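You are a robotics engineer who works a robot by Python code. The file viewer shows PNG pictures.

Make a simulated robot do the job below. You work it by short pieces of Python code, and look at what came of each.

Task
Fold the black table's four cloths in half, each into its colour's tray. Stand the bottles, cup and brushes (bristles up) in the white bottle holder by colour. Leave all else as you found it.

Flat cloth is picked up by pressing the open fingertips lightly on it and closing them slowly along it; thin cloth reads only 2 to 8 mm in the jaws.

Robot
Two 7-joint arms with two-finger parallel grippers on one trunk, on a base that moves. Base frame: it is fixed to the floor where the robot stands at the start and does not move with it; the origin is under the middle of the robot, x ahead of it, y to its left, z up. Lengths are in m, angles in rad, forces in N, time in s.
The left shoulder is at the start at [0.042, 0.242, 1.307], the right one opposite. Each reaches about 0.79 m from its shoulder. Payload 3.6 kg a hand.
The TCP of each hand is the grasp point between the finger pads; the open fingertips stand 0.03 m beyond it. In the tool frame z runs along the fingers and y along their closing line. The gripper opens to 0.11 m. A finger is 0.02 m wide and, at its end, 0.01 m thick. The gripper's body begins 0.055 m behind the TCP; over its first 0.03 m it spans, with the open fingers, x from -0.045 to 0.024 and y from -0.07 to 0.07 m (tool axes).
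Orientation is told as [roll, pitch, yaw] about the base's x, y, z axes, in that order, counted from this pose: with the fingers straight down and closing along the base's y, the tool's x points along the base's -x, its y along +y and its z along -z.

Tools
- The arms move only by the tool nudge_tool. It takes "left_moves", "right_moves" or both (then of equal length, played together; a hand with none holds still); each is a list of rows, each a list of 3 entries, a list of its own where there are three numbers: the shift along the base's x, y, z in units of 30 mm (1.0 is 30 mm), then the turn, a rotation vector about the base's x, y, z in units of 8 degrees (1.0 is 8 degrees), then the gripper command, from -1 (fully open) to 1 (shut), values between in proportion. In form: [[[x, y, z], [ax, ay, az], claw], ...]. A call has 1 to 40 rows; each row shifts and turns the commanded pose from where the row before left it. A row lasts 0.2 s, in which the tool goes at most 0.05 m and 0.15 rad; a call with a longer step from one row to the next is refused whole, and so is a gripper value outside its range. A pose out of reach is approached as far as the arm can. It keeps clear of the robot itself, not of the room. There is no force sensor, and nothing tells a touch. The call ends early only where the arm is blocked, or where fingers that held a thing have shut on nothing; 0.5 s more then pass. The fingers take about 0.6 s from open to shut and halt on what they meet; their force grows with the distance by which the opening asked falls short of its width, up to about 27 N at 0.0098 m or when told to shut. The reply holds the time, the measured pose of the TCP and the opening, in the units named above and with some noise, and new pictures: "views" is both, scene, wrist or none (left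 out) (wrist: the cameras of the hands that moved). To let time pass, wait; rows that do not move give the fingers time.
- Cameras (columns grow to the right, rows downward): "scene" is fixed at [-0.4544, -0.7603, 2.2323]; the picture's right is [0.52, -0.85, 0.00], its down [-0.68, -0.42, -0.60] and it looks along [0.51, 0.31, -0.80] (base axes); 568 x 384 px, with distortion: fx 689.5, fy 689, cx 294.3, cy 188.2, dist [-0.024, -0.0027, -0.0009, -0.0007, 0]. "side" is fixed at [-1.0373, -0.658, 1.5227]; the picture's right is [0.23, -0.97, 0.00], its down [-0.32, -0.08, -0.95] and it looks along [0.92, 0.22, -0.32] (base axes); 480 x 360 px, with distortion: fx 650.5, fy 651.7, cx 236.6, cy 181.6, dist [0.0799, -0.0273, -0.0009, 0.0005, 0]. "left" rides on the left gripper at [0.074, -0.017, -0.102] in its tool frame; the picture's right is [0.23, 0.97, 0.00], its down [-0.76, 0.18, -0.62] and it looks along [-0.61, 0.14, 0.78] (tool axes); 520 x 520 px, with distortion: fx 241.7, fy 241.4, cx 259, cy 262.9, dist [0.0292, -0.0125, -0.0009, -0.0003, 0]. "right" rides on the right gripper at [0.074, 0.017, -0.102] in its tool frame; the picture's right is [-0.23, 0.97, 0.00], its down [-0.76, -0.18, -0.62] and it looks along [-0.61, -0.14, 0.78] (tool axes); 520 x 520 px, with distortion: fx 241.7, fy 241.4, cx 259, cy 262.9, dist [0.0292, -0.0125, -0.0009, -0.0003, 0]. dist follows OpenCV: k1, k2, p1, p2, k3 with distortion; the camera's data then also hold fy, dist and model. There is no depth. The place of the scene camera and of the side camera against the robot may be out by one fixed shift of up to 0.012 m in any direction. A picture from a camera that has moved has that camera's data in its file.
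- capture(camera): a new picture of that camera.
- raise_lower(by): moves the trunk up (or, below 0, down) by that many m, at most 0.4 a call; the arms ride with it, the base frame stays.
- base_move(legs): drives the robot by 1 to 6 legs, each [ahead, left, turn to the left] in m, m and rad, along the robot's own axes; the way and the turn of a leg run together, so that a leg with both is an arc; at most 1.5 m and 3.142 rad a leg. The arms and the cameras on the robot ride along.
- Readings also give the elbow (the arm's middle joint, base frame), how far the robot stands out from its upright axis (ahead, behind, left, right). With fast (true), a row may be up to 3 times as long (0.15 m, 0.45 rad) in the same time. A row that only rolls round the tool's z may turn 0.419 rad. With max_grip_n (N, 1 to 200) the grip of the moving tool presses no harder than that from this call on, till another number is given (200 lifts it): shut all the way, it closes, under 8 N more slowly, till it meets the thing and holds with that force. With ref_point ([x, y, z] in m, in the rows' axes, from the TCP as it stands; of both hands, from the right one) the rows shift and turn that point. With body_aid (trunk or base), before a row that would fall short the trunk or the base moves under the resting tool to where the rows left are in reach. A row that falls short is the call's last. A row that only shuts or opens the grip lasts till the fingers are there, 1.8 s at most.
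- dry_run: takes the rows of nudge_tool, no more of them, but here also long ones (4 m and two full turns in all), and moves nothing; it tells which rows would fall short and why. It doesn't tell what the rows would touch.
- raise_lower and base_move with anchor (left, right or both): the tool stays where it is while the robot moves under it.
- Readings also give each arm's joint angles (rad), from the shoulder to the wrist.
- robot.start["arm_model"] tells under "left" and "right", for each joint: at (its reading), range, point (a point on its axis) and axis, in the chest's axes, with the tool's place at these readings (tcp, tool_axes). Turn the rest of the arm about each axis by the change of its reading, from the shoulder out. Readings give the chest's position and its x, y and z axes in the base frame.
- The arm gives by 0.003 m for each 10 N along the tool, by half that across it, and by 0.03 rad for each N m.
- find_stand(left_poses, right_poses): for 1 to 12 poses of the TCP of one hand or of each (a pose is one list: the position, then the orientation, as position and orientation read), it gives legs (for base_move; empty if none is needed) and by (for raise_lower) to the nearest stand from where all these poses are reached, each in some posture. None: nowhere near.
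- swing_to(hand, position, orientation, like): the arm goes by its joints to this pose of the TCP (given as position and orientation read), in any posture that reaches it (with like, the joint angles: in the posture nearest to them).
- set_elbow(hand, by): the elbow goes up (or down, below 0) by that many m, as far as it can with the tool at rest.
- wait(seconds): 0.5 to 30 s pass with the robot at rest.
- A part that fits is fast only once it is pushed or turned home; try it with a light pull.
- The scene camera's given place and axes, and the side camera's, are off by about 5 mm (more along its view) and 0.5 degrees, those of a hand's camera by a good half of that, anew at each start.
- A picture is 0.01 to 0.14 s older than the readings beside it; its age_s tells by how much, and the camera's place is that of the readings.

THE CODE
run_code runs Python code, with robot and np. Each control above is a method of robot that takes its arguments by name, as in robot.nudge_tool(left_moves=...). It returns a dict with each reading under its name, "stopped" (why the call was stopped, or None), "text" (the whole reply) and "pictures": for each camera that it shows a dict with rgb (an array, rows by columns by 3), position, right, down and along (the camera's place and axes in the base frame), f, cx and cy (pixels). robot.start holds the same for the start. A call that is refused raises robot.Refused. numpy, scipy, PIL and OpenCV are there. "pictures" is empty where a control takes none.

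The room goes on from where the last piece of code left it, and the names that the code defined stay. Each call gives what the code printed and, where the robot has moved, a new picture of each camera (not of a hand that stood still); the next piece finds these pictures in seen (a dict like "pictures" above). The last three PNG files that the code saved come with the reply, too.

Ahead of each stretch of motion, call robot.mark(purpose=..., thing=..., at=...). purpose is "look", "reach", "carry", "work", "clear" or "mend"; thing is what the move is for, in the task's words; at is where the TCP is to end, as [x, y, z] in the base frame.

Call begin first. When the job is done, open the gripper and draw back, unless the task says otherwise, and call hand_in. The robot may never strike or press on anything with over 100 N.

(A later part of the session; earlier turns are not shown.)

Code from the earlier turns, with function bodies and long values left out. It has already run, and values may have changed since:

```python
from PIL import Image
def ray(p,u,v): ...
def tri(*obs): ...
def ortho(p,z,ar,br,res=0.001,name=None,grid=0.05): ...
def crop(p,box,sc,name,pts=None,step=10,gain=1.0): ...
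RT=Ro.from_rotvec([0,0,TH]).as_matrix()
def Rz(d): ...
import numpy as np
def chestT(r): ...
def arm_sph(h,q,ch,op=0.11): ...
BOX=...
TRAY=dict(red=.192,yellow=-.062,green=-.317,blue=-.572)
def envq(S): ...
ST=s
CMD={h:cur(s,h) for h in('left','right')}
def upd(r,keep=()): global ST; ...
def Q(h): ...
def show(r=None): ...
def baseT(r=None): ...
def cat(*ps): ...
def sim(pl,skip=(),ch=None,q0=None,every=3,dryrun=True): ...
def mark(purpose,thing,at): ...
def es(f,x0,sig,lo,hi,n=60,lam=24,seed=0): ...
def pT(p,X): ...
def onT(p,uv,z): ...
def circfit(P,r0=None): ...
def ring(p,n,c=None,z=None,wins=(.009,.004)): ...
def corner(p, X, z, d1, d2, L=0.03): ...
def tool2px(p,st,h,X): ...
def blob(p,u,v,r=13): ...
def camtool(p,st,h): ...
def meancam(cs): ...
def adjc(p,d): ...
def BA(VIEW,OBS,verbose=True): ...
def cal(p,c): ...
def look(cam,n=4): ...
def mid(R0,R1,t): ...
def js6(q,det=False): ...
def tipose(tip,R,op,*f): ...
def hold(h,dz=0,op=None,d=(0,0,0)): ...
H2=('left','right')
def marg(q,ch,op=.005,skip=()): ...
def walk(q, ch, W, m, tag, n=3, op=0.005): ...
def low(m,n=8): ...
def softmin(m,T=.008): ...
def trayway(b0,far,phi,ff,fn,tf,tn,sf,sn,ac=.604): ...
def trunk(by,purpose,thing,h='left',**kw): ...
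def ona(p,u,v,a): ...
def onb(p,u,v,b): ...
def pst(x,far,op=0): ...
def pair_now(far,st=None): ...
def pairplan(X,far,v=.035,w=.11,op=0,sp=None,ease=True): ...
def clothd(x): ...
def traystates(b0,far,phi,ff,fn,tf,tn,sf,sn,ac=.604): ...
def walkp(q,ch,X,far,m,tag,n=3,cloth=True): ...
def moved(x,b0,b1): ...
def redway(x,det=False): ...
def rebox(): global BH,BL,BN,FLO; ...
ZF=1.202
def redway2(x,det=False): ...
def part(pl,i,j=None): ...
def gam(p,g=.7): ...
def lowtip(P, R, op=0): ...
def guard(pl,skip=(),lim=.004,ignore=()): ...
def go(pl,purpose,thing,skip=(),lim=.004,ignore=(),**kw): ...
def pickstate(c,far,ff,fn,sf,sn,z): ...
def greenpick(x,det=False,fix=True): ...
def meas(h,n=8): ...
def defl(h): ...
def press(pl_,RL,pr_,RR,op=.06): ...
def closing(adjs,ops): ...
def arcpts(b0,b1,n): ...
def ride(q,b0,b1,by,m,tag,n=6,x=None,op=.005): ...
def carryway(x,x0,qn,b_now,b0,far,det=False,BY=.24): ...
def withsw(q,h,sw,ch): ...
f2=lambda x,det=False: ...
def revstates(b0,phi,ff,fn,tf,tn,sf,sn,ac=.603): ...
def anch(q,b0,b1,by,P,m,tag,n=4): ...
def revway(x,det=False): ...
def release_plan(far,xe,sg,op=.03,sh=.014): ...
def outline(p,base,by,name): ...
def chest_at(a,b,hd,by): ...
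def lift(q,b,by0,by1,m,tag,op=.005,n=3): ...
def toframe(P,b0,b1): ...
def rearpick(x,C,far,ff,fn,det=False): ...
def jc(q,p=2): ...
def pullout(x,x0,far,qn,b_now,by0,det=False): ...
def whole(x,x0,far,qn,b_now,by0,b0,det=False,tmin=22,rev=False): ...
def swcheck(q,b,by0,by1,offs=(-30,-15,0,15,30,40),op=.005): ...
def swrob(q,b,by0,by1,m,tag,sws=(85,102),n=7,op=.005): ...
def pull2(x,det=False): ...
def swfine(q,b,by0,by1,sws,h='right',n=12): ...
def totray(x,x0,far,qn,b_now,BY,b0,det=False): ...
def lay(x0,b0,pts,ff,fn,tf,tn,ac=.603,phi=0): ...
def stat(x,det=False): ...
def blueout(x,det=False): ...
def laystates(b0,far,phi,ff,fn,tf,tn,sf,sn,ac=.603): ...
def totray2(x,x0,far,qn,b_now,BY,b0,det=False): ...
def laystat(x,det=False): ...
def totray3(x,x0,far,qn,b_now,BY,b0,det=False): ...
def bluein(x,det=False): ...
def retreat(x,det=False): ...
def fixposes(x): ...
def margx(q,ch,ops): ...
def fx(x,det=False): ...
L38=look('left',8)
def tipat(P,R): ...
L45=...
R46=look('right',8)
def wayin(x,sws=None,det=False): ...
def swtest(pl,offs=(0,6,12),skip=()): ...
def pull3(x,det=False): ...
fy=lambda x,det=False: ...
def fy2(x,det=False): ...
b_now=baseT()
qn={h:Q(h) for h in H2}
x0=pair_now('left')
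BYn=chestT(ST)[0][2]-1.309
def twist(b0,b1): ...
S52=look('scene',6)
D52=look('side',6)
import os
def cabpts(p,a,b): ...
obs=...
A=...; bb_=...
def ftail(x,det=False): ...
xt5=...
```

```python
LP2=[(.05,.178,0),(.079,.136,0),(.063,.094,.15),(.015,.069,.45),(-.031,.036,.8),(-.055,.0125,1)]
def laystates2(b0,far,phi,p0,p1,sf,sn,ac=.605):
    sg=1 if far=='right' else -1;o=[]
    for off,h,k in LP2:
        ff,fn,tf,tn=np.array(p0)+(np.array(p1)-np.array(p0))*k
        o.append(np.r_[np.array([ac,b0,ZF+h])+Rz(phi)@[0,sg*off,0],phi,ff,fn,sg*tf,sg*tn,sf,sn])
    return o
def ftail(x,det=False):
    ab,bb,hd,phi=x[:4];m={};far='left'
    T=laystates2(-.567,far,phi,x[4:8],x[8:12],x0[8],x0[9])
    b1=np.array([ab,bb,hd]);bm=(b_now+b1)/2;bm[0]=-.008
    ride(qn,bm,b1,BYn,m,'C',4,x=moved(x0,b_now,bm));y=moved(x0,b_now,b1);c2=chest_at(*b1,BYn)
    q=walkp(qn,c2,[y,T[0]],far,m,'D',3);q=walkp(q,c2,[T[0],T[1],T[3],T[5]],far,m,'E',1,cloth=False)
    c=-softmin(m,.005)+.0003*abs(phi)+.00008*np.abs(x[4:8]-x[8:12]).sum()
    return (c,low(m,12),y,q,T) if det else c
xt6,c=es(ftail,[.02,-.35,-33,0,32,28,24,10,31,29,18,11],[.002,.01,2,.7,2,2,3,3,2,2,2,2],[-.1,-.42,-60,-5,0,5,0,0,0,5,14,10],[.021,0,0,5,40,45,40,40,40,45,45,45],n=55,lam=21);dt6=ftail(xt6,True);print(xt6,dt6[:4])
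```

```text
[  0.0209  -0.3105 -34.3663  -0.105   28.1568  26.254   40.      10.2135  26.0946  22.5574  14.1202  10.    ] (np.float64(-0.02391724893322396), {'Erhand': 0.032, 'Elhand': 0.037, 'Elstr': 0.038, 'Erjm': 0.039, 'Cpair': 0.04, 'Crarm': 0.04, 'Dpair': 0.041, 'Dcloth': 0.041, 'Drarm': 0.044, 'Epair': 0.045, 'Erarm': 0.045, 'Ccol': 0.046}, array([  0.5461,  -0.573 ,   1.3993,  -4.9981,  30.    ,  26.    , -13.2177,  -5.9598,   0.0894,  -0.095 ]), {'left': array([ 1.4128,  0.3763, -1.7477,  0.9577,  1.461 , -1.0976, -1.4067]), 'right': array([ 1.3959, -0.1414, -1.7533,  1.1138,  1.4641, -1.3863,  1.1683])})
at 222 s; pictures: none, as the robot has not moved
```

```python
xt7=np.array([.02,-.325,-34.3,0, 29,26,34,11, 27,24,16,11.5]);dt7=ftail(xt7,True);print(dt7[1])
bT=xt7[:3];bm=(b_now+bT)/2;bm[0]=-.006
mn=1
for b in list(arcpts(np.array(b_now),bm,4))+list(arcpts(bm,bT,4)):
    c2=chest_at(*b,BYn);mn=min(mn,clothd(moved(x0,b_now,b)),*[envq(arm_sph(h,qn[h],c2,.005)).min() for h in H2]);print(np.round(b,3),round(mn,3))
if min(dt7[1].values())>.02 and mn>.02:
    yb=moved(x0,b_now,bT);mark('carry','blue cloth',pst(yb,'left')[0][0])
    r=robot.base_move(legs=[twist(b_now,bm),twist(bm,bT)]);upd(r);show()
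```

```text
{'Crarm': 0.028, 'Erhand': 0.031, 'Elhand': 0.034, 'Erjm': 0.034, 'Drarm': 0.035, 'Elstr': 0.038, 'Dpair': 0.04, 'Cpair': 0.04, 'Erarm': 0.041, 'Dcloth': 0.041, 'Epair': 0.041, 'Ccol': 0.047}
[ 0.012 -0.117  3.703] 0.035
[ 0.009 -0.147 -1.726] 0.035
[ 0.003 -0.177 -7.155] 0.034
[ -0.006  -0.206 -12.584] 0.034
[  0.005  -0.235 -18.013] 0.034
[  0.013  -0.264 -23.442] 0.034
[  0.018  -0.294 -28.871] 0.034
[  0.02   -0.325 -34.3  ] 0.033
t 225.7 stopped None base [  0.016  -0.321 -36.132] chest z 1.538 pitch 0.2
  left [ 0.6064 -0.599   1.4245] dcmd [0. 0. 0.] 0.000 op 0.0031 q [ 1.74  0.28 -1.72  1.12  1.7  -1.47 -1.23] sw 98 back 55 0.108
  right [ 0.4249 -0.5818  1.4262] dcmd [0. 0. 0.] 0.000 op 0.0027 q [ 1.77  0.2  -1.63  1.6   1.82 -1.6   1.38] sw 94 cab 3 0.028
at 226 s; pictures: scene, right, left, side
```

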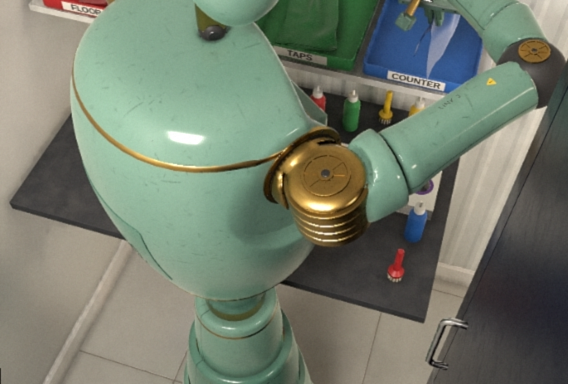

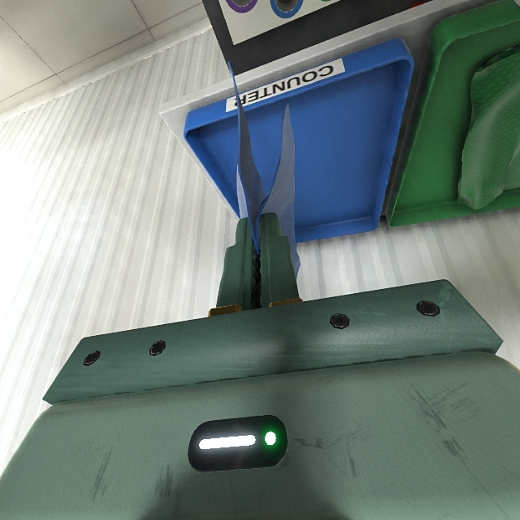

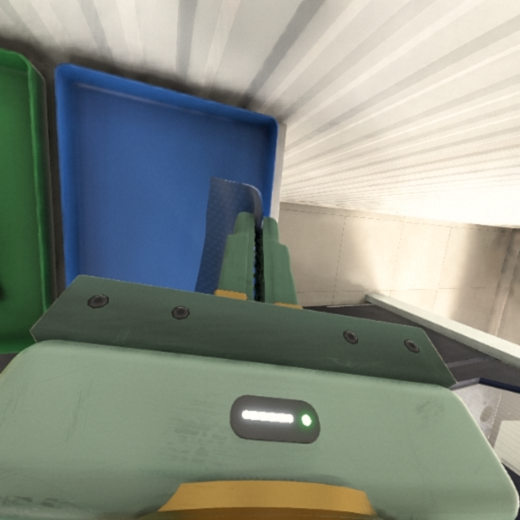

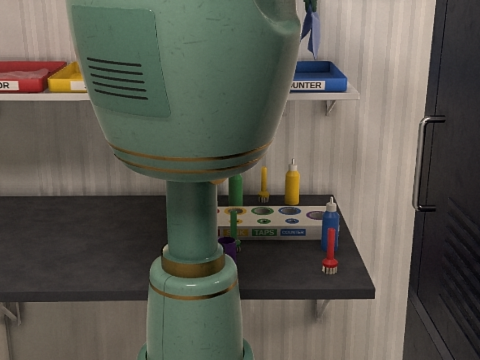

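```python
L53=look('left',8);R53=look('right',8);D53=look('side',10);S53=look('scene',10)
crop(gam(D53,.7),(285,0,355,75),12,'a.png',step=10)
crop(gam(R53,.7),(200,40,330,290),4,'b.png',step=20);crop(gam(L53,.6),(170,160,300,300),7,'c.png',step=20)
Image.fromarray(np.hstack([np.array(Image.open('b.png'))[:980],np.array(Image.open('c.png'))])).save('b.png');os.remove('c.png')
Image.fromarray(np.hstack([ortho(gam(L53,.7),1.238,(.42,.78),(-.72,-.42),.0006,None,.05),ortho(gam(R53,.7),1.235,(.42,.78),(-.72,-.42),.0006,None,.05)])).save('d.png')
x0=pair_now('left');print(x0)
```

```text
[  0.5319  -0.5966   1.3993  -6.4593  30.0302  25.8471 -13.3751  -5.795    0.0893  -0.0949]
at 228 s; pictures: a.png, b.png, d.png
```

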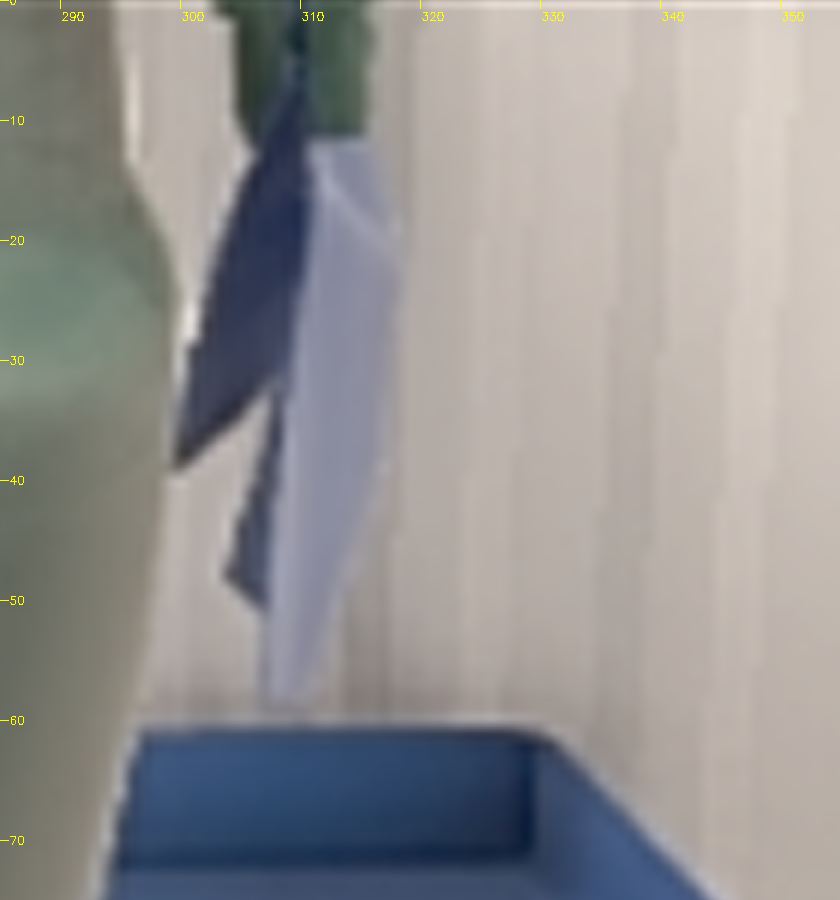

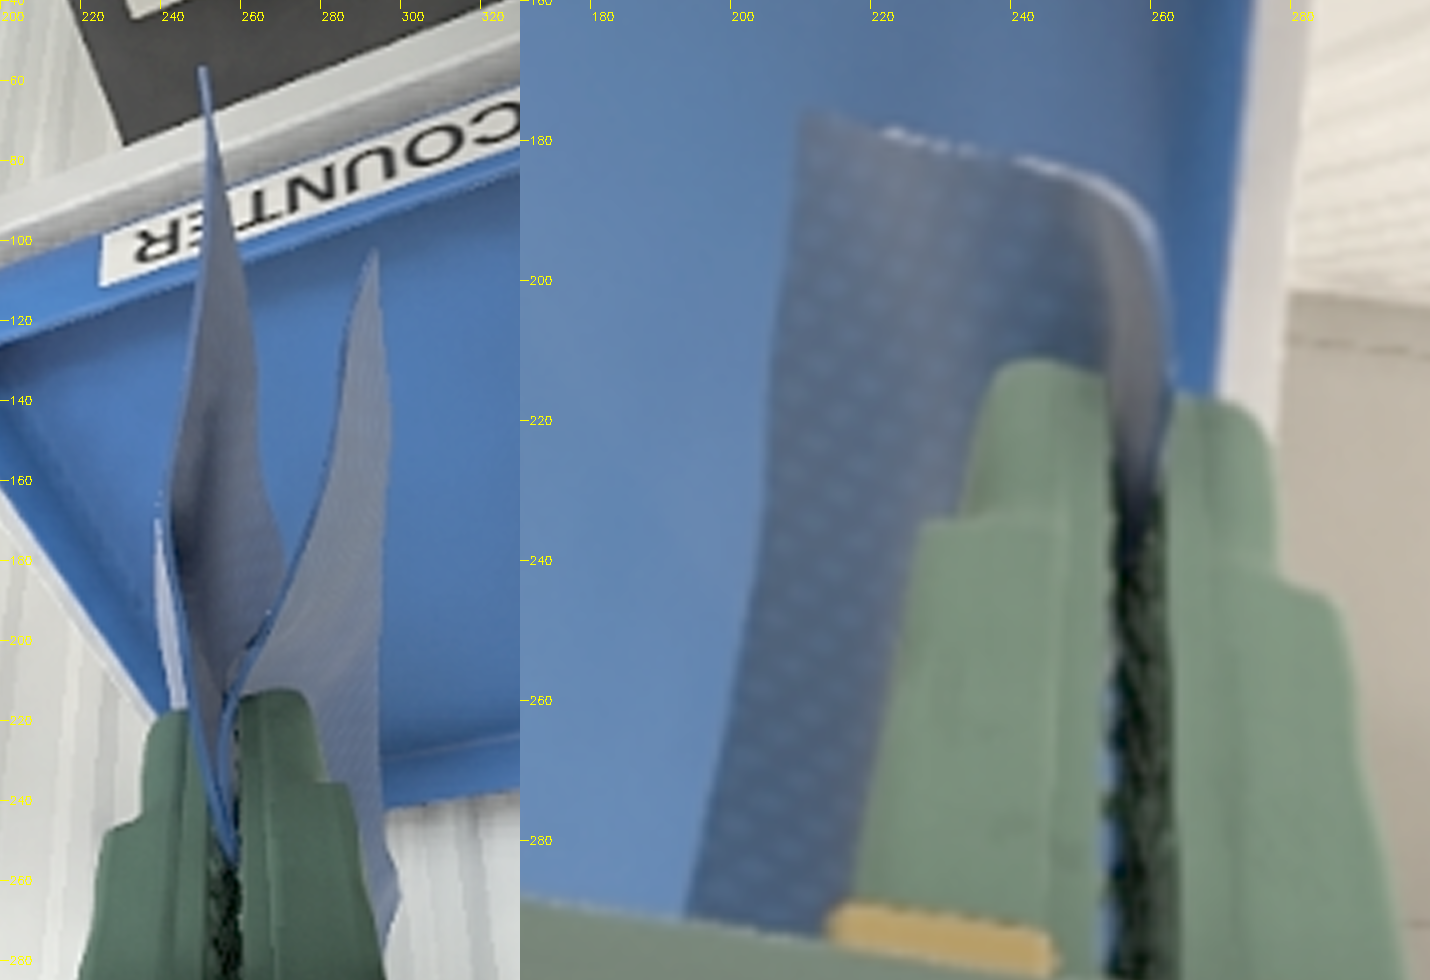

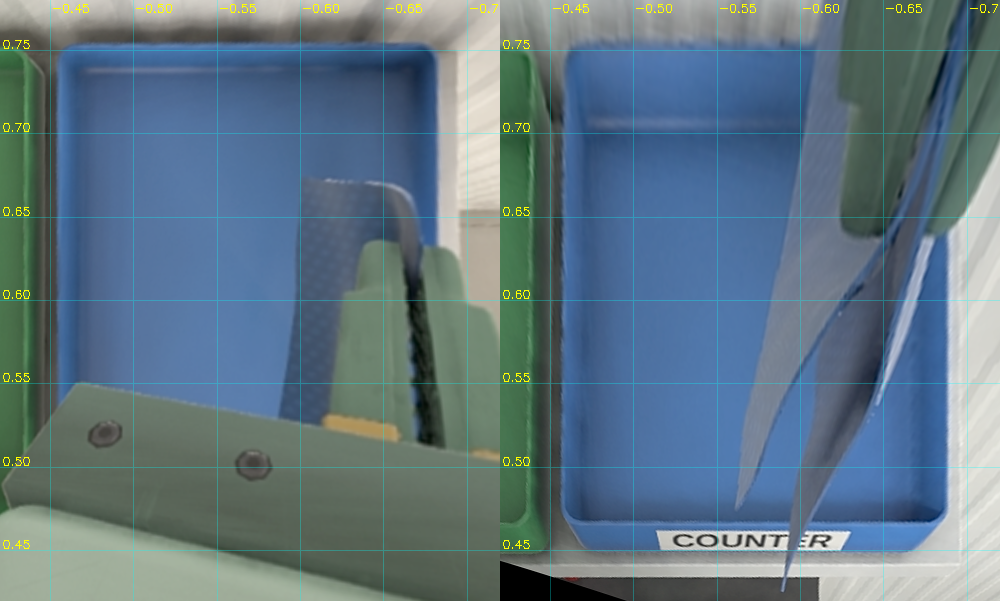

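```python
TRAY['blue']=-.571;rebox()
b_now=baseT();ch=chestT(ST);qn={h:Q(h) for h in H2}
LP2=[(.052,.168,0),(.077,.126,0),(.063,.085,.1),(.018,.059,.4),(-.028,.031,.8),(-.047,.012,1)]
def fl(x,det=False):
    m={};T=laystates2(-.571,'left',0,x[0:4],x[4:8],x0[8],x0[9],ac=.606)
    q=walkp(qn,ch,[x0,T[0]],'left',m,'D',3);q=walkp(q,ch,T,'left',m,'E',1,cloth=False)
    c=-softmin(m,.005)+.00008*np.abs(x[0:4]-x[4:8]).sum()-.0004*x[3]
    return (c,low(m,10),q,T) if det else c
xl,c=es(fl,[32,37,32,24,30,35,16,12],[2,2,3,3,2,2,2,2],[28,35,20,15,26,32,12,10],[38,42,40,30,38,42,40,30],n=35,lam=18);dl=fl(xl,True);print(xl,dl[:3])
T=dl[3];pl,Y=pairplan([x0]+T,'left',sp=[.6,.6,.5,.55,.5,.4]);guard(pl);sim(pl,every=2);swtest(pl,(-8,0,8))
```

```text
[29.8303 35.     36.8216 30.     27.2989 32.     13.1609 10.0767] (np.float64(-0.03128465966151734), {'Erhand': 0.025, 'Dcloth': 0.034, 'Elhand': 0.036, 'Drarm': 0.037, 'Elstr': 0.04, 'Erjm': 0.045, 'Dpair': 0.047, 'Erarm': 0.05, 'Dlhand': 0.051, 'Epair': 0.061}, {'left': array([ 1.4174,  0.3927, -1.7646,  0.9484,  1.4471, -1.1013, -1.3887]), 'right': array([ 1.3701, -0.1016, -1.7767,  1.2139,  1.2271, -1.2458,  1.2318])})
N 22 [('r:tfblue', (0.0133, 21)), ('l:tlblue', (0.0244, 21)), ('r:jm', (0.0299, 21)), ('l:back', (0.0315, 21)), ('r:cab', (0.0321, 0)), ('r:tlblue', (0.0337, 21))] {'left': [1.42, 0.39, -1.77, 0.95, 1.45, -1.1, -1.39], 'right': [1.38, -0.1, -1.79, 1.21, 1.23, -1.24, 1.23]}
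 0 |l e0.000 jm0.69 rc0.54 sw 98 back/55 0.102 Yb#t/11 0.441 ch0.20 |r e0.000 jm0.58 rc0.46 sw 94 cab/3 0.032 Bb#t/25 0.447 ch0.18 pair 0.052
 2 |l e0.000 jm0.76 rc0.54 sw 96 back/55 0.076 Yb#t/11 0.435 ch0.20 |r e0.000 jm0.51 rc0.48 sw 97 cab/3 0.050 Bb#t/25 0.447 ch0.17 pair 0.059
 4 |l e0.000 jm0.80 rc0.54 sw 94 back/55 0.054 Yb#t/11 0.427 ch0.20 |r e0.000 jm0.45 rc0.49 sw100 cab/3 0.063 Bb#t/25 0.444 ch0.16 pair 0.066
 6 |l e0.000 jm0.79 rc0.55 sw 93 back/55 0.042 Yb#t/11 0.416 ch0.20 |r e0.000 jm0.43 rc0.50 sw103 cab/3 0.067 Bb#t/25 0.436 ch0.16 pair 0.070
 8 |l e0.000 jm0.74 rc0.56 sw 93 back/55 0.039 Yb#t/11 0.400 ch0.19 |r e0.000 jm0.45 rc0.50 sw104 cab/3 0.062 Bb#t/25 0.420 ch0.16 pair 0.071
10 |l e0.000 jm0.64 rc0.58 sw 94 back/55 0.039 Yb#t/11 0.364 ch0.18 |r e0.000 jm0.48 rc0.50 sw106 cab/3 0.056 Bb#t/25 0.383 ch0.16 pair 0.071
12 |l e0.000 jm0.65 rc0.58 sw 95 back/55 0.038 Yb#t/11 0.330 ch0.18 |r e0.000 jm0.45 rc0.51 sw108 tfblue/25 0.061 Bb#t/25 0.352 ch0.15 pair 0.071
14 |l e0.000 jm0.71 rc0.57 sw 96 back/55 0.037 Yb#t/11 0.306 ch0.18 |r e0.000 jm0.41 rc0.51 sw108 tfblue/25 0.045 Bb#t/25 0.335 ch0.15 pair 0.072
16 |l e0.000 jm0.77 rc0.56 sw 98 back/55 0.035 Yb#t/11 0.289 ch0.19 |r e0.000 jm0.36 rc0.51 sw107 tfblue/27 0.035 Bb#t/25 0.325 ch0.14 pair 0.073
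18 |l e0.000 jm0.80 rc0.56 sw 99 back/55 0.033 Yb#t/11 0.273 ch0.19 |r e0.000 jm0.32 rc0.52 sw106 tfblue/29 0.023 Bb#t/12 0.317 ch0.13 pair 0.073
20 |l e0.000 jm0.80 rc0.56 sw100 tlblue/37 0.027 Yb#t/11 0.260 ch0.19 |r e0.000 jm0.30 rc0.53 sw106 tfblue/31 0.015 Bb#t/12 0.308 ch0.12 pair 0.074
21 |l e0.000 jm0.79 rc0.56 sw100 tlblue/37 0.024 Yb#t/11 0.257 ch0.19 |r e0.000 jm0.30 rc0.53 sw106 tfblue/31 0.013 Bb#t/12 0.306 ch0.12 pair 0.074
N 22 {'left': array([ 1.42,  0.39, -1.77,  0.95,  1.45, -1.1 , -1.39]), 'right': array([ 1.38, -0.1 , -1.79,  1.21,  1.23, -1.24,  1.23])}
DRY: every row is in reach
left {-8: (0.111, 19, 'back', 10), 0: (0.111, 19, 'back', 10), 8: (0.111, 19, 'back', 10)}
right {-8: (0.032, 0, 'cab', 3), 0: (0.032, 0, 'cab', 3), 8: (0.033, 0, 'cab', 3)}
at 228 s; pictures: scene, side
```

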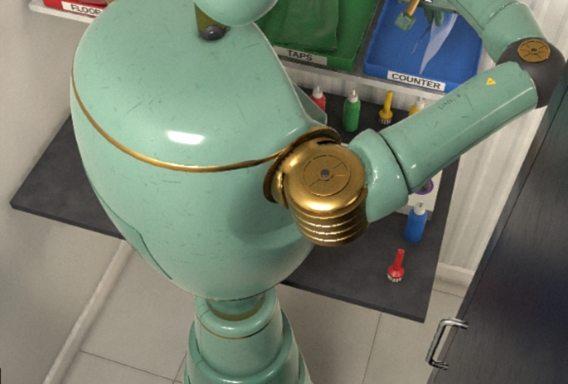

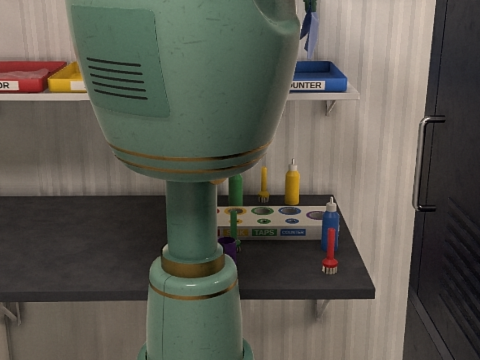

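```python
xl2=np.array([33,39,32,26,31,35,19,16]);dl=fl(xl2,True);print(dl[1]);T=dl[3]
pl,Y=pairplan([x0]+T,'left',sp=[.6,.6,.5,.55,.5,.4]);guard(pl)
pl,Y=pairplan([x0,T[0]],'left',sp=[.6]);print([round(float(clothd(y_)),3) for y_ in Y])
r=go(pl,'carry','blue cloth',lim=.015)
L54=look('left',6);R54=look('right',6);D54=look('side',10);S54=look('scene',8)
crop(gam(D54,.7),(285,10,355,85),12,'a.png',step=10)
Image.fromarray(np.hstack([gam(L54,.6)['rgb'][20:340,100:420],gam(R54,.6)['rgb'][20:340,100:420]])).resize((1600,800),Image.BICUBIC).save('w.png')
```

```text
{'Erhand': 0.022, 'Elhand': 0.025, 'Drarm': 0.031, 'Erarm': 0.034, 'Dcloth': 0.034, 'Elstr': 0.035, 'Erjm': 0.042, 'Dpair': 0.046, 'Epair': 0.056, 'Dlstr': 0.06}
N 22 [('r:tfblue', (0.0102, 21)), ('l:tlblue', (0.0133, 21)), ('l:trgreen', (0.0242, 21)), ('r:tlblue', (0.0252, 21)), ('r:jm', (0.0281, 21)), ('r:cab', (0.031, 0))] {'left': [1.42, 0.46, -1.81, 1.09, 1.28, -0.98, -1.22], 'right': [1.36, -0.12, -1.81, 1.25, 1.12, -1.31, 1.31]}
[0.034, 0.033, 0.035, 0.028, 0.02, 0.013, 0.01, 0.01, 0.009]
N 9 [('r:cab', (0.0291, 0)), ('l:back', (0.048, 8)), ('l:ik', (0.0498, 6)), ('r:ik', (0.0499, 2)), ('r:jm', (0.0509, 8)), ('pair', (0.0509, 0))] {'left': [1.6, 0.31, -1.68, 0.95, 1.41, -1.03, -1.23], 'right': [1.66, 0.11, -1.73, 1.47, 1.29, -1.45, 1.18]}
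t 231.2 stopped None base [  0.016  -0.32  -36.132] chest z 1.538 pitch 0.2
  left [ 0.6788 -0.6106  1.3915] dcmd [-0.2 -1.   0.2] 0.002 op 0.0031 q [ 1.6   0.31 -1.66  0.95  1.4  -1.04 -1.23] sw 95 back 55 0.048
  right [ 0.4924 -0.6124  1.3914] dcmd [0.1 0.4 0.4] 0.006 op 0.0027 q [ 1.66  0.1  -1.73  1.47  1.29 -1.45  1.19] sw 101 cab 3 0.049
at 232 s; pictures: scene, right, left, side, a.png, w.png
```

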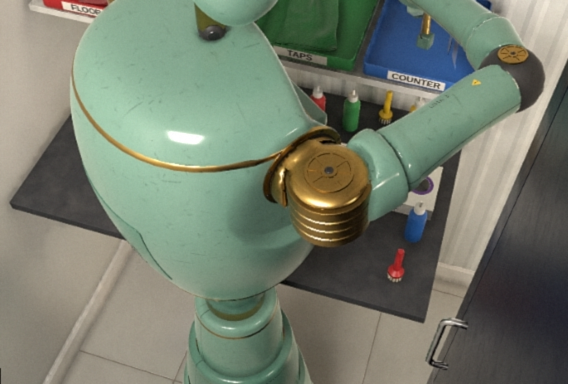

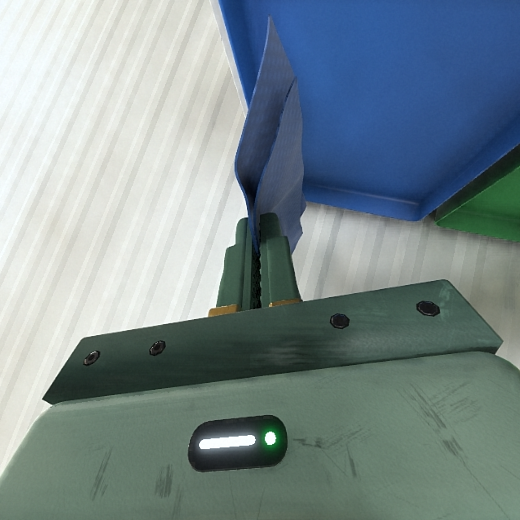

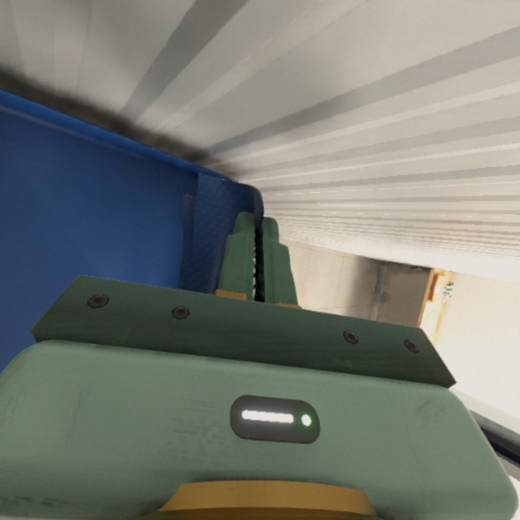

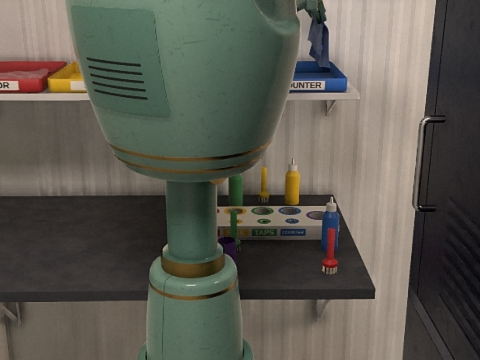

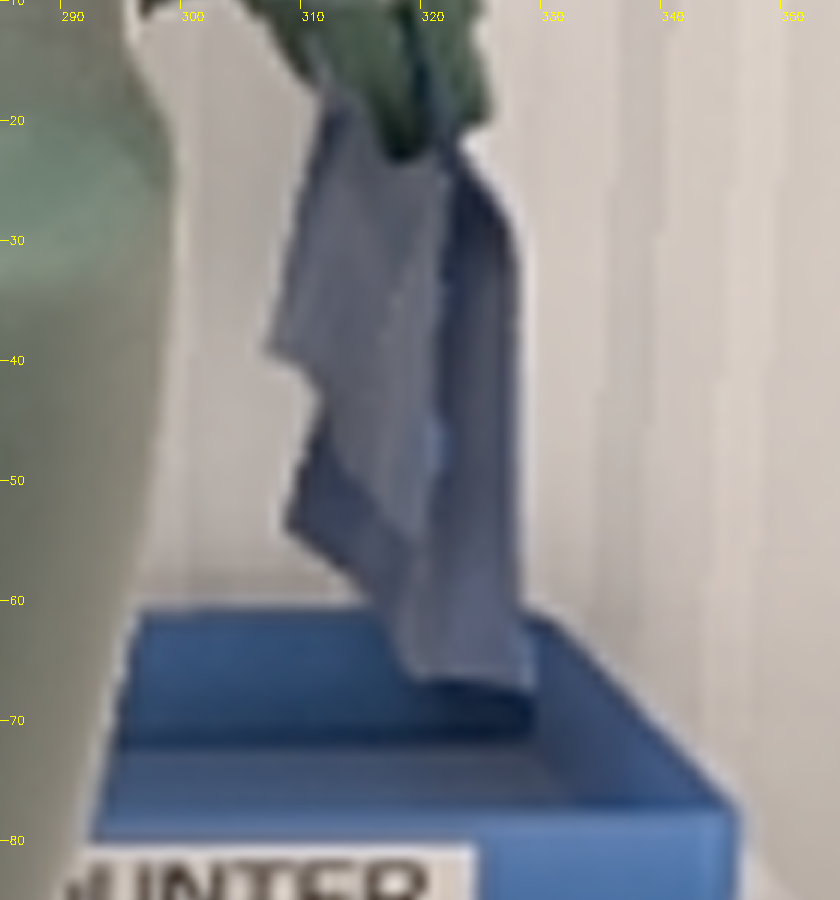

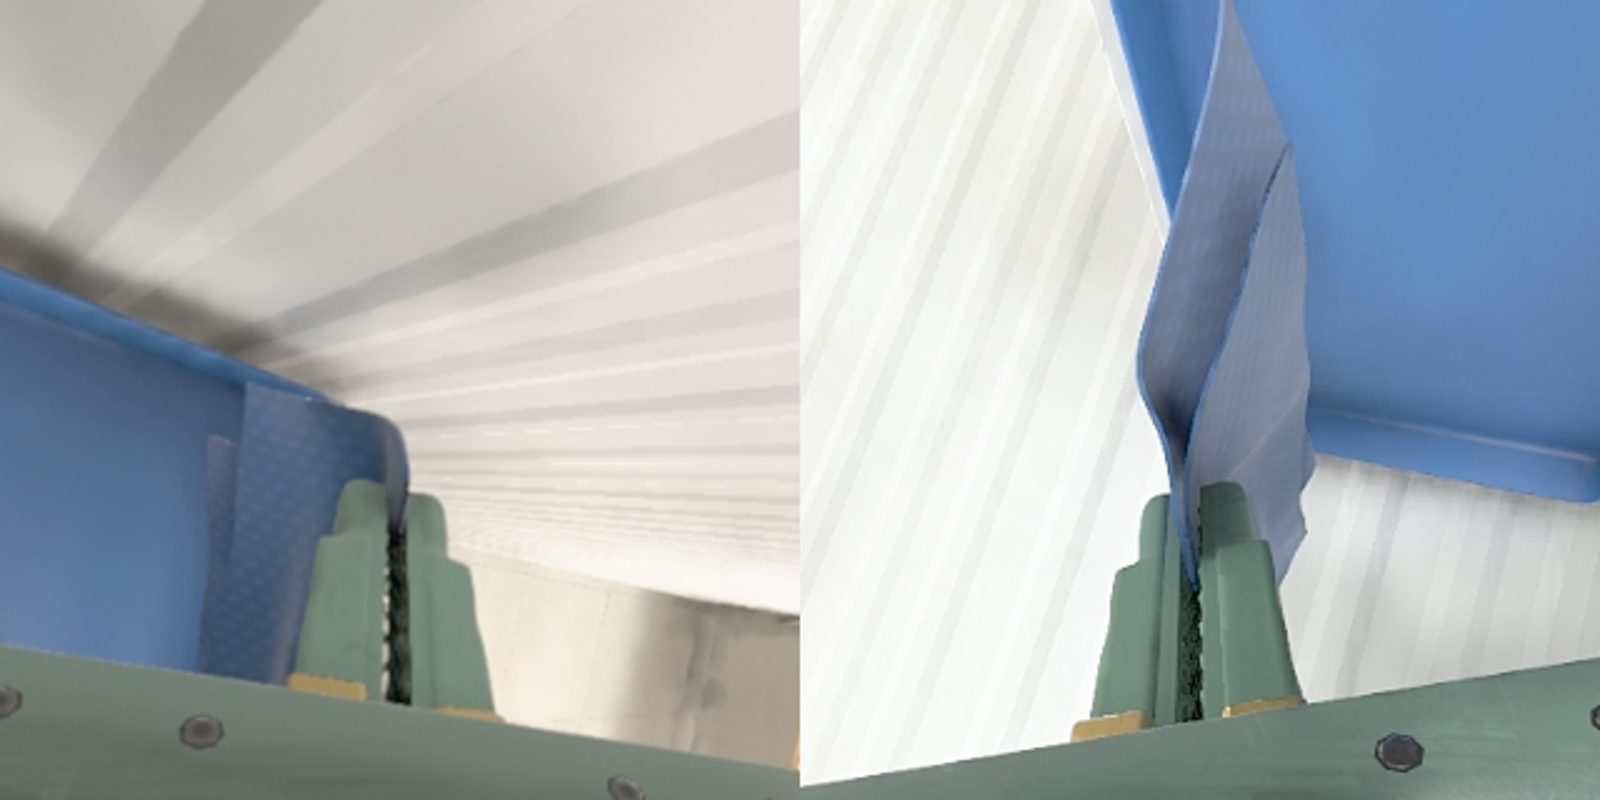

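```python
for nm,o in (('short far',((L54,198,174),(D54,307.3,39.3))),('long far',((L54,183,195),(D54,308.7,54))),('long near',((R54,270,17),(D54,328.5,68))),('short near',((R54,295,78),(D54,319.5,55)))):
    X,e=tri(*o);print(nm,RT.T@X,e)
print([CMD[h][0]+.03*CMD[h][1][:,2] for h in H2])
```

```text
short far [ 0.7326 -0.613   1.2967] [0.0008, 0.0008]
long far [ 0.7179 -0.6177  1.2578] [0.0001, 0.0001]
long near [ 0.4811 -0.643   1.2564] [0.0023, 0.0023]
short near [ 0.4885 -0.62    1.2872] [0.0023, 0.0023]
[array([ 0.6953, -0.623 ,  1.37  ]), array([ 0.5111, -0.623 ,  1.37  ])]
at 232 s; pictures: none, as the robot has not moved
```

```python
x0=pair_now('left');pl,Y=pairplan([x0]+T[1:],'left',sp=[.5,.45,.5,.5,.4]);print(np.round(Y[:,1:3],3).tolist())
r=go(pl,'work','blue cloth',lim=.008)
L55=look('left',6);R55=look('right',6);S55=look('scene',8)
for h in H2:print(defl(h))
crop(gam(S55,.7),(355,0,505,105),7,'a.png',step=20)
ortho(gam(L55,.6),1.207,(.55,.78),(-.70,-.44),.0004,'b.png',.02)
```

```text
[[-0.628, 1.365], [-0.637, 1.355], [-0.645, 1.341], [-0.648, 1.327], [-0.645, 1.312], [-0.64, 1.297], [-0.633, 1.285], [-0.62, 1.276], [-0.604, 1.268], [-0.588, 1.26], [-0.572, 1.251], [-0.557, 1.243], [-0.544, 1.234], [-0.533, 1.224], [-0.527, 1.217], [-0.524, 1.214]]
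N 16 [('r:tfblue', (0.0102, 15)), ('l:tlblue', (0.0133, 15)), ('l:trgreen', (0.0243, 15)), ('r:tlblue', (0.0252, 15)), ('r:jm', (0.0281, 15)), ('r:tfgreen', (0.0343, 15))] {'left': [1.42, 0.47, -1.8, 1.09, 1.27, -0.99, -1.22], 'right': [1.36, -0.12, -1.81, 1.25, 1.11, -1.31, 1.31]}
t 235.1 stopped None base [  0.016  -0.32  -36.132] chest z 1.538 pitch 0.2
  left [ 0.679  -0.5173  1.24  ] dcmd [-0.9 -1.7  1.7] 0.002 op 0.0031 q [ 1.42  0.46 -1.8   1.09  1.28 -1.   -1.22] sw 102 tlblue 37 0.015
  right [ 0.4944 -0.517   1.2376] dcmd [ 0.5  0.2 -0. ] 0.003 op 0.0027 q [ 1.35 -0.12 -1.79  1.24  1.11 -1.32  1.31] sw 107 tfblue 31 0.011
(array([-0.6659, -1.3959,  1.3632]), array([ 0.8226, -0.6143,  2.3665]))
(array([1.011 , 0.5002, 0.3727]), array([-0.6942, -2.2343,  1.1698]))
at 235 s; pictures: scene, right, left, side, a.png, b.png
```

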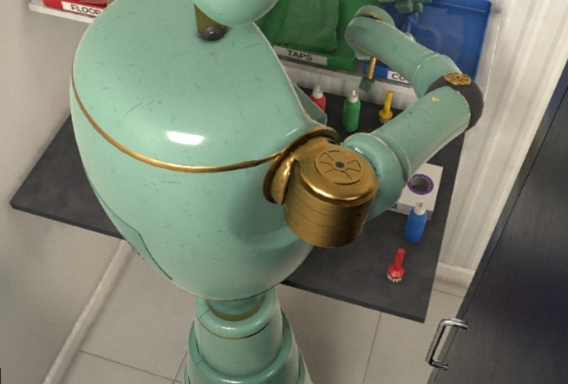

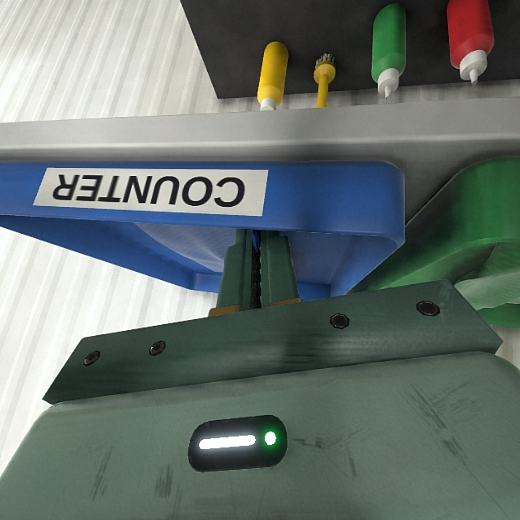

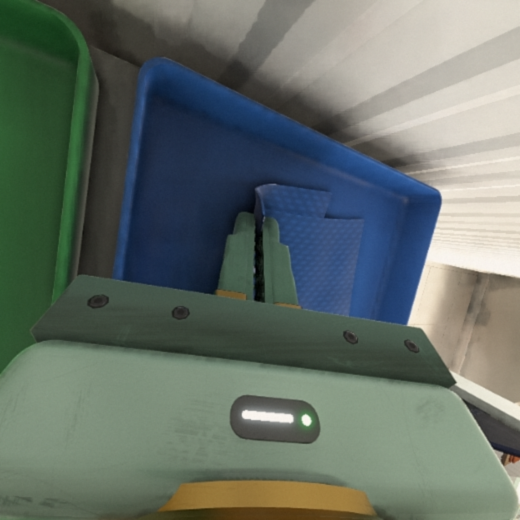

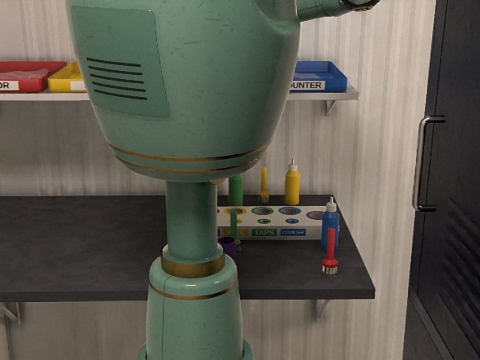

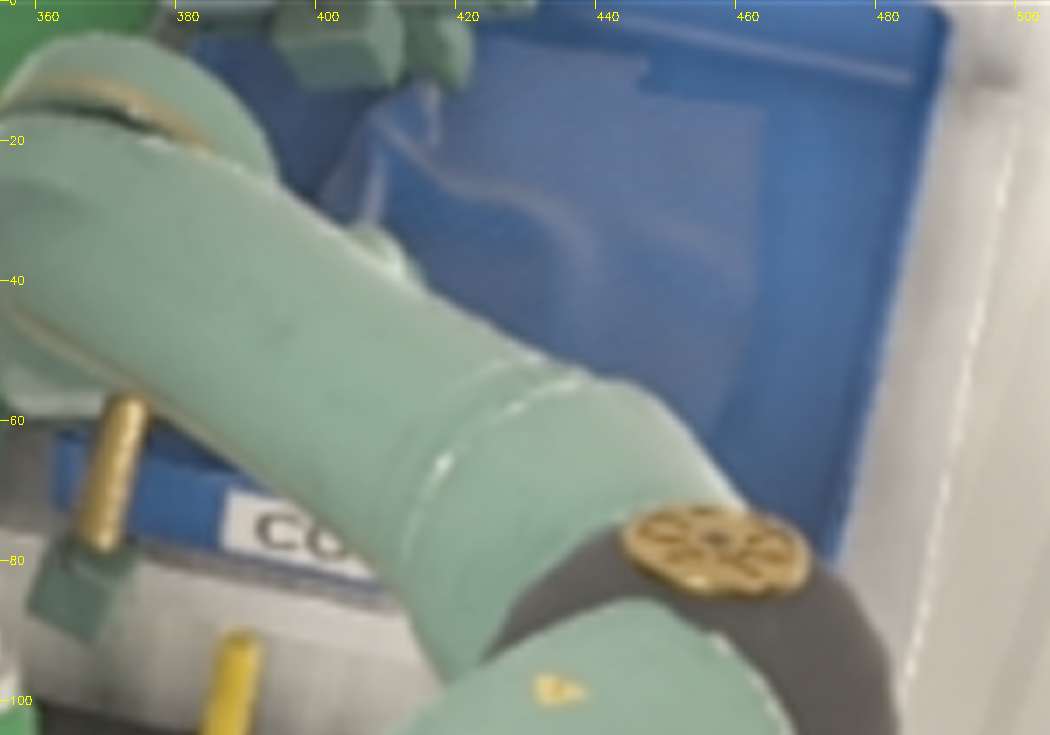

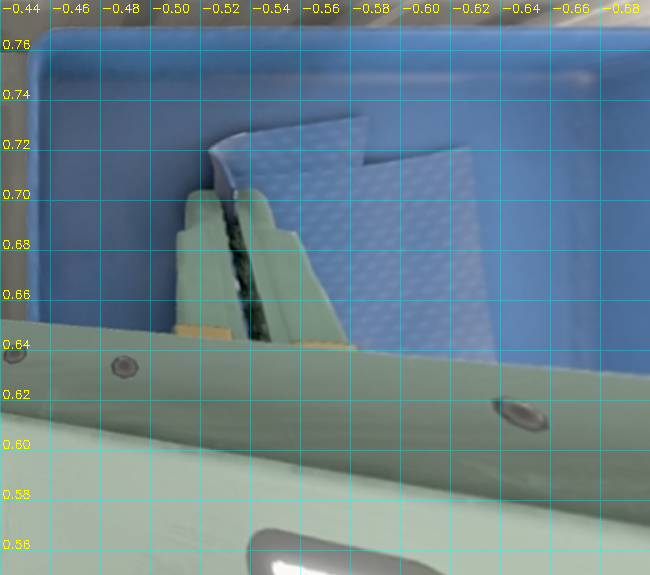

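```python
x0=pair_now('left');print(x0)
def rel2(x0,far,sg,op=.026,push=.03,xe=()):
    x1=x0.copy();x1[2]+=.005
    x2=x1.copy();x2[1]-=sg*(op/2+.004);x2[2]+=.009
    x3=x1.copy();x3[1]-=sg*(op/2+push*.7);x3[2]+=.016;x3[6:8]*=.8
    x4=x1.copy();x4[1]-=sg*(op/2+push);x4[2]+=.034;x4[6:8]*=.65;x4[0]-=.004
    A={h:[p] for h,p in zip(H2,pst((x0+x1)/2,far,op/2))};B={h:[p] for h,p in zip(H2,pst(x1,far,op))}
    C,Y=pairplan([x1,x2,x3,x4]+list(xe),far,op=op,sp=[.35,.35,.5]+[.9]*len(xe));return cat(A,B,C),Y
xe=x0.copy();xe[:3]=.56,-.47,1.33;xe[4:8]=22,22,-4,-4
pl,Y=rel2(x0,'left',-1,push=.022,xe=[xe]);guard(pl);sim(pl,every=2,dryrun=True);print(np.round(Y[:,:3],3).tolist())
```

```text
[  0.606   -0.524    1.214    0.      31.      35.     -19.     -16.       0.0893  -0.0949]
N 12 [('l:tlblue', (0.0075, 6)), ('r:tlblue', (0.0078, 6)), ('r:tfblue', (0.0106, 0)), ('r:jm', (0.0249, 4)), ('l:trgreen', (0.0261, 0)), ('r:tfgreen', (0.0362, 0))] {'left': [1.7, 0.57, -1.8, 1.33, 1.8, -1.56, -1.23], 'right': [1.57, -0.11, -1.58, 1.38, 1.71, -1.64, 1.38]}
 0 |l e0.000 jm0.77 rc0.54 sw102 tlblue/37 0.016 Yb#t/11 0.258 ch0.20 |r e0.000 jm0.28 rc0.52 sw107 tfblue/31 0.011 Gb#t/25 0.304 ch0.12 pair 0.067
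 2 |l e0.000 jm0.77 rc0.54 sw102 tlblue/37 0.020 Yb#t/11 0.262 ch0.20 |r e0.000 jm0.28 rc0.52 sw106 tfblue/31 0.012 Gb#t/25 0.304 ch0.12 pair 0.067
 4 |l e0.000 jm0.76 rc0.53 sw101 tlblue/15 0.013 Gb#t/11 0.272 ch0.21 |r e0.000 jm0.25 rc0.52 sw106 tlblue/29 0.014 Gb#t/25 0.307 ch0.11 pair 0.067
 6 |l e0.000 jm0.75 rc0.53 sw102 tlblue/11 0.008 Gb#t/11 0.280 ch0.21 |r e0.000 jm0.26 rc0.52 sw103 tlblue/25 0.008 Gb#t/25 0.314 ch0.11 pair 0.067
 8 |l e0.000 jm0.74 rc0.52 sw102 tlblue/11 0.034 Gb#t/11 0.316 ch0.22 |r e0.000 jm0.29 rc0.50 sw 98 tlblue/25 0.034 Gb#t/25 0.351 ch0.12 pair 0.068
10 |l e0.000 jm0.76 rc0.51 sw101 back/55 0.060 Gb#t/11 0.360 ch0.22 |r e0.000 jm0.29 rc0.50 sw 92 tfblue/25 0.080 Bb#t/12 0.401 ch0.13 pair 0.073
11 |l e0.000 jm0.77 rc0.51 sw101 back/55 0.062 Gb#t/11 0.371 ch0.22 |r e0.000 jm0.29 rc0.50 sw 90 tfblue/25 0.091 Bb#t/12 0.410 ch0.13 pair 0.074
N 12 {'left': array([ 1.7 ,  0.57, -1.8 ,  1.33,  1.8 , -1.56, -1.23]), 'right': array([ 1.57, -0.11, -1.58,  1.38,  1.71, -1.64,  1.38])}
DRY: every row is in reach
[[0.606, -0.52, 1.221], [0.606, -0.513, 1.225], [0.606, -0.505, 1.229], [0.606, -0.499, 1.232], [0.606, -0.494, 1.239], [0.601, -0.488, 1.255], [0.593, -0.482, 1.276], [0.579, -0.476, 1.3], [0.567, -0.472, 1.32], [0.56, -0.47, 1.33]]
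at 235 s; pictures: scene, side
```

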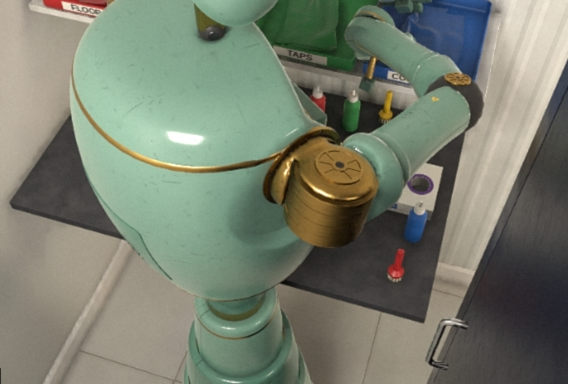

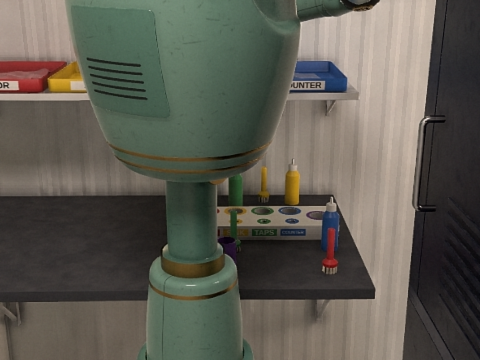

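```python
xe=x0.copy();xe[:3]=.565,-.485,1.345;xe[4:8]=18,20,-4,-4
pl,Y=rel2(x0,'left',-1,push=.019,xe=[xe])
r=go(pl,'clear','blue cloth',lim=.007)
L56=look('left',8);R56=look('right',8);S56=look('scene',8)
Image.fromarray(np.hstack([ortho(gam(L56,.6),1.207,(.44,.77),(-.70,-.44),.0005,None,.05),ortho(gam(R56,.6),1.205,(.44,.77),(-.70,-.44),.0005,None,.05),ortho(gam(S56,.7),1.205,(.44,.77),(-.70,-.44),.0005,None,.05)])).save('a.png')
```

```text
N 12 [('l:tlblue', (0.0094, 6)), ('r:tlblue', (0.0097, 6)), ('r:tfblue', (0.0106, 0)), ('r:jm', (0.0249, 4)), ('l:trgreen', (0.0261, 0)), ('r:tfgreen', (0.0362, 0))] {'left': [1.7, 0.5, -1.76, 1.17, 1.92, -1.61, -1.33], 'right': [1.6, -0.11, -1.56, 1.32, 1.8, -1.67, 1.32]}
t 238.0 stopped None base [  0.016  -0.32  -36.132] chest z 1.539 pitch 0.2
  left [ 0.6455 -0.4842  1.3739] dcmd [ 0.5 -1.2  0.4] 0.003 op 0.0261 q [ 1.7   0.5  -1.76  1.17  1.92 -1.61 -1.32] sw 99 back 55 0.046
  right [ 0.4601 -0.4833  1.3724] dcmd [ 0.3 -0.2 -0.7] 0.008 op 0.0257 q [ 1.6  -0.11 -1.57  1.33  1.78 -1.66  1.32] sw 90 cab 3 0.100
at 238 s; pictures: scene, right, left, side, a.png
```

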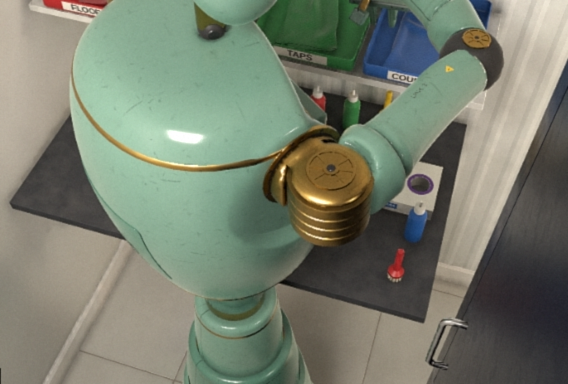

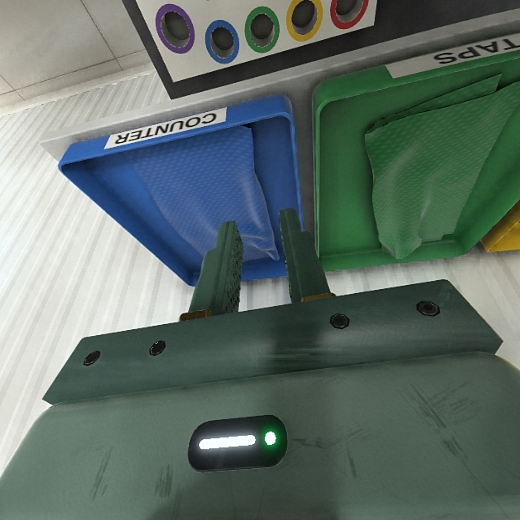

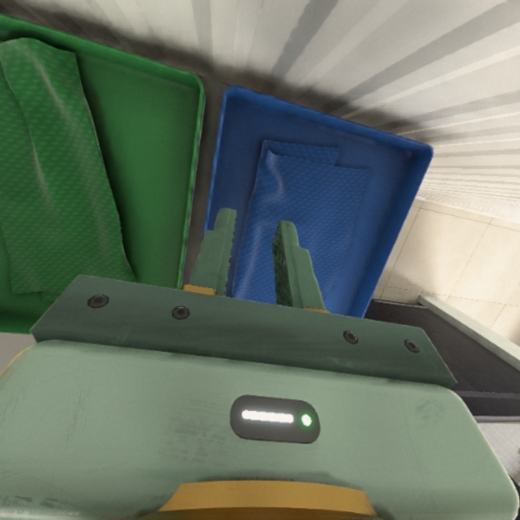

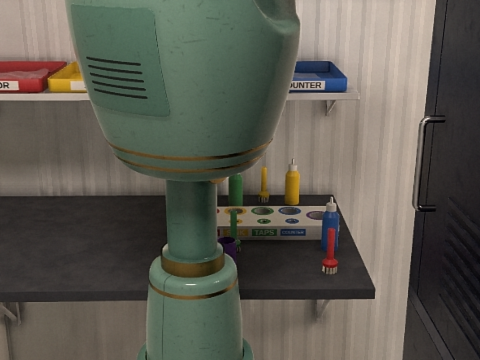

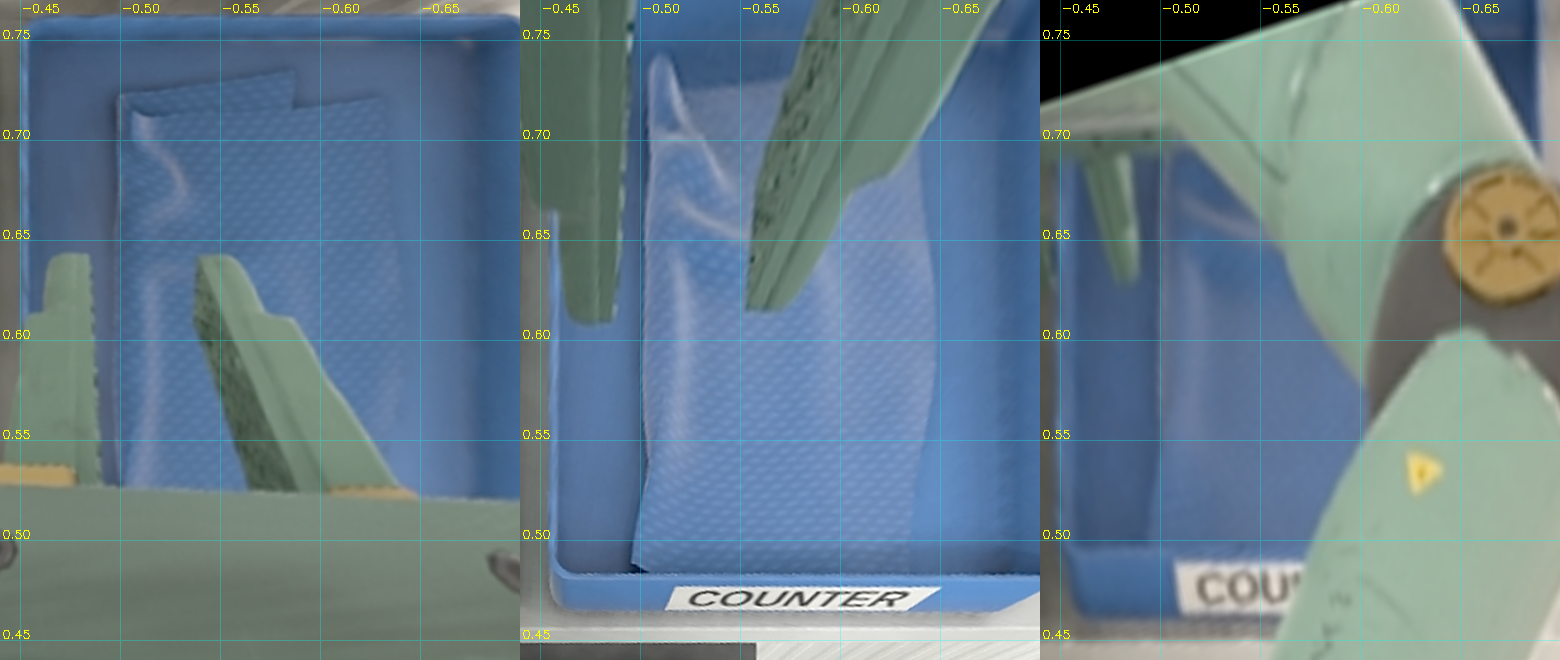

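```python
crop(gam(L56,.55),(240,120,390,220),7,'a.png',step=10)
crop(gam(R56,.55),(120,110,300,280),6,'b.png',step=10)
Image.fromarray(np.hstack([ortho(gam(L56,.6),1.207,(.44,.77),(-.44,-.19),.0005,None,.05),ortho(gam(R56,.6),1.205,(.44,.77),(-.44,-.19),.0005,None,.05)])).save('c.png')
```

```text
at 238 s; pictures: a.png, b.png, c.png
```

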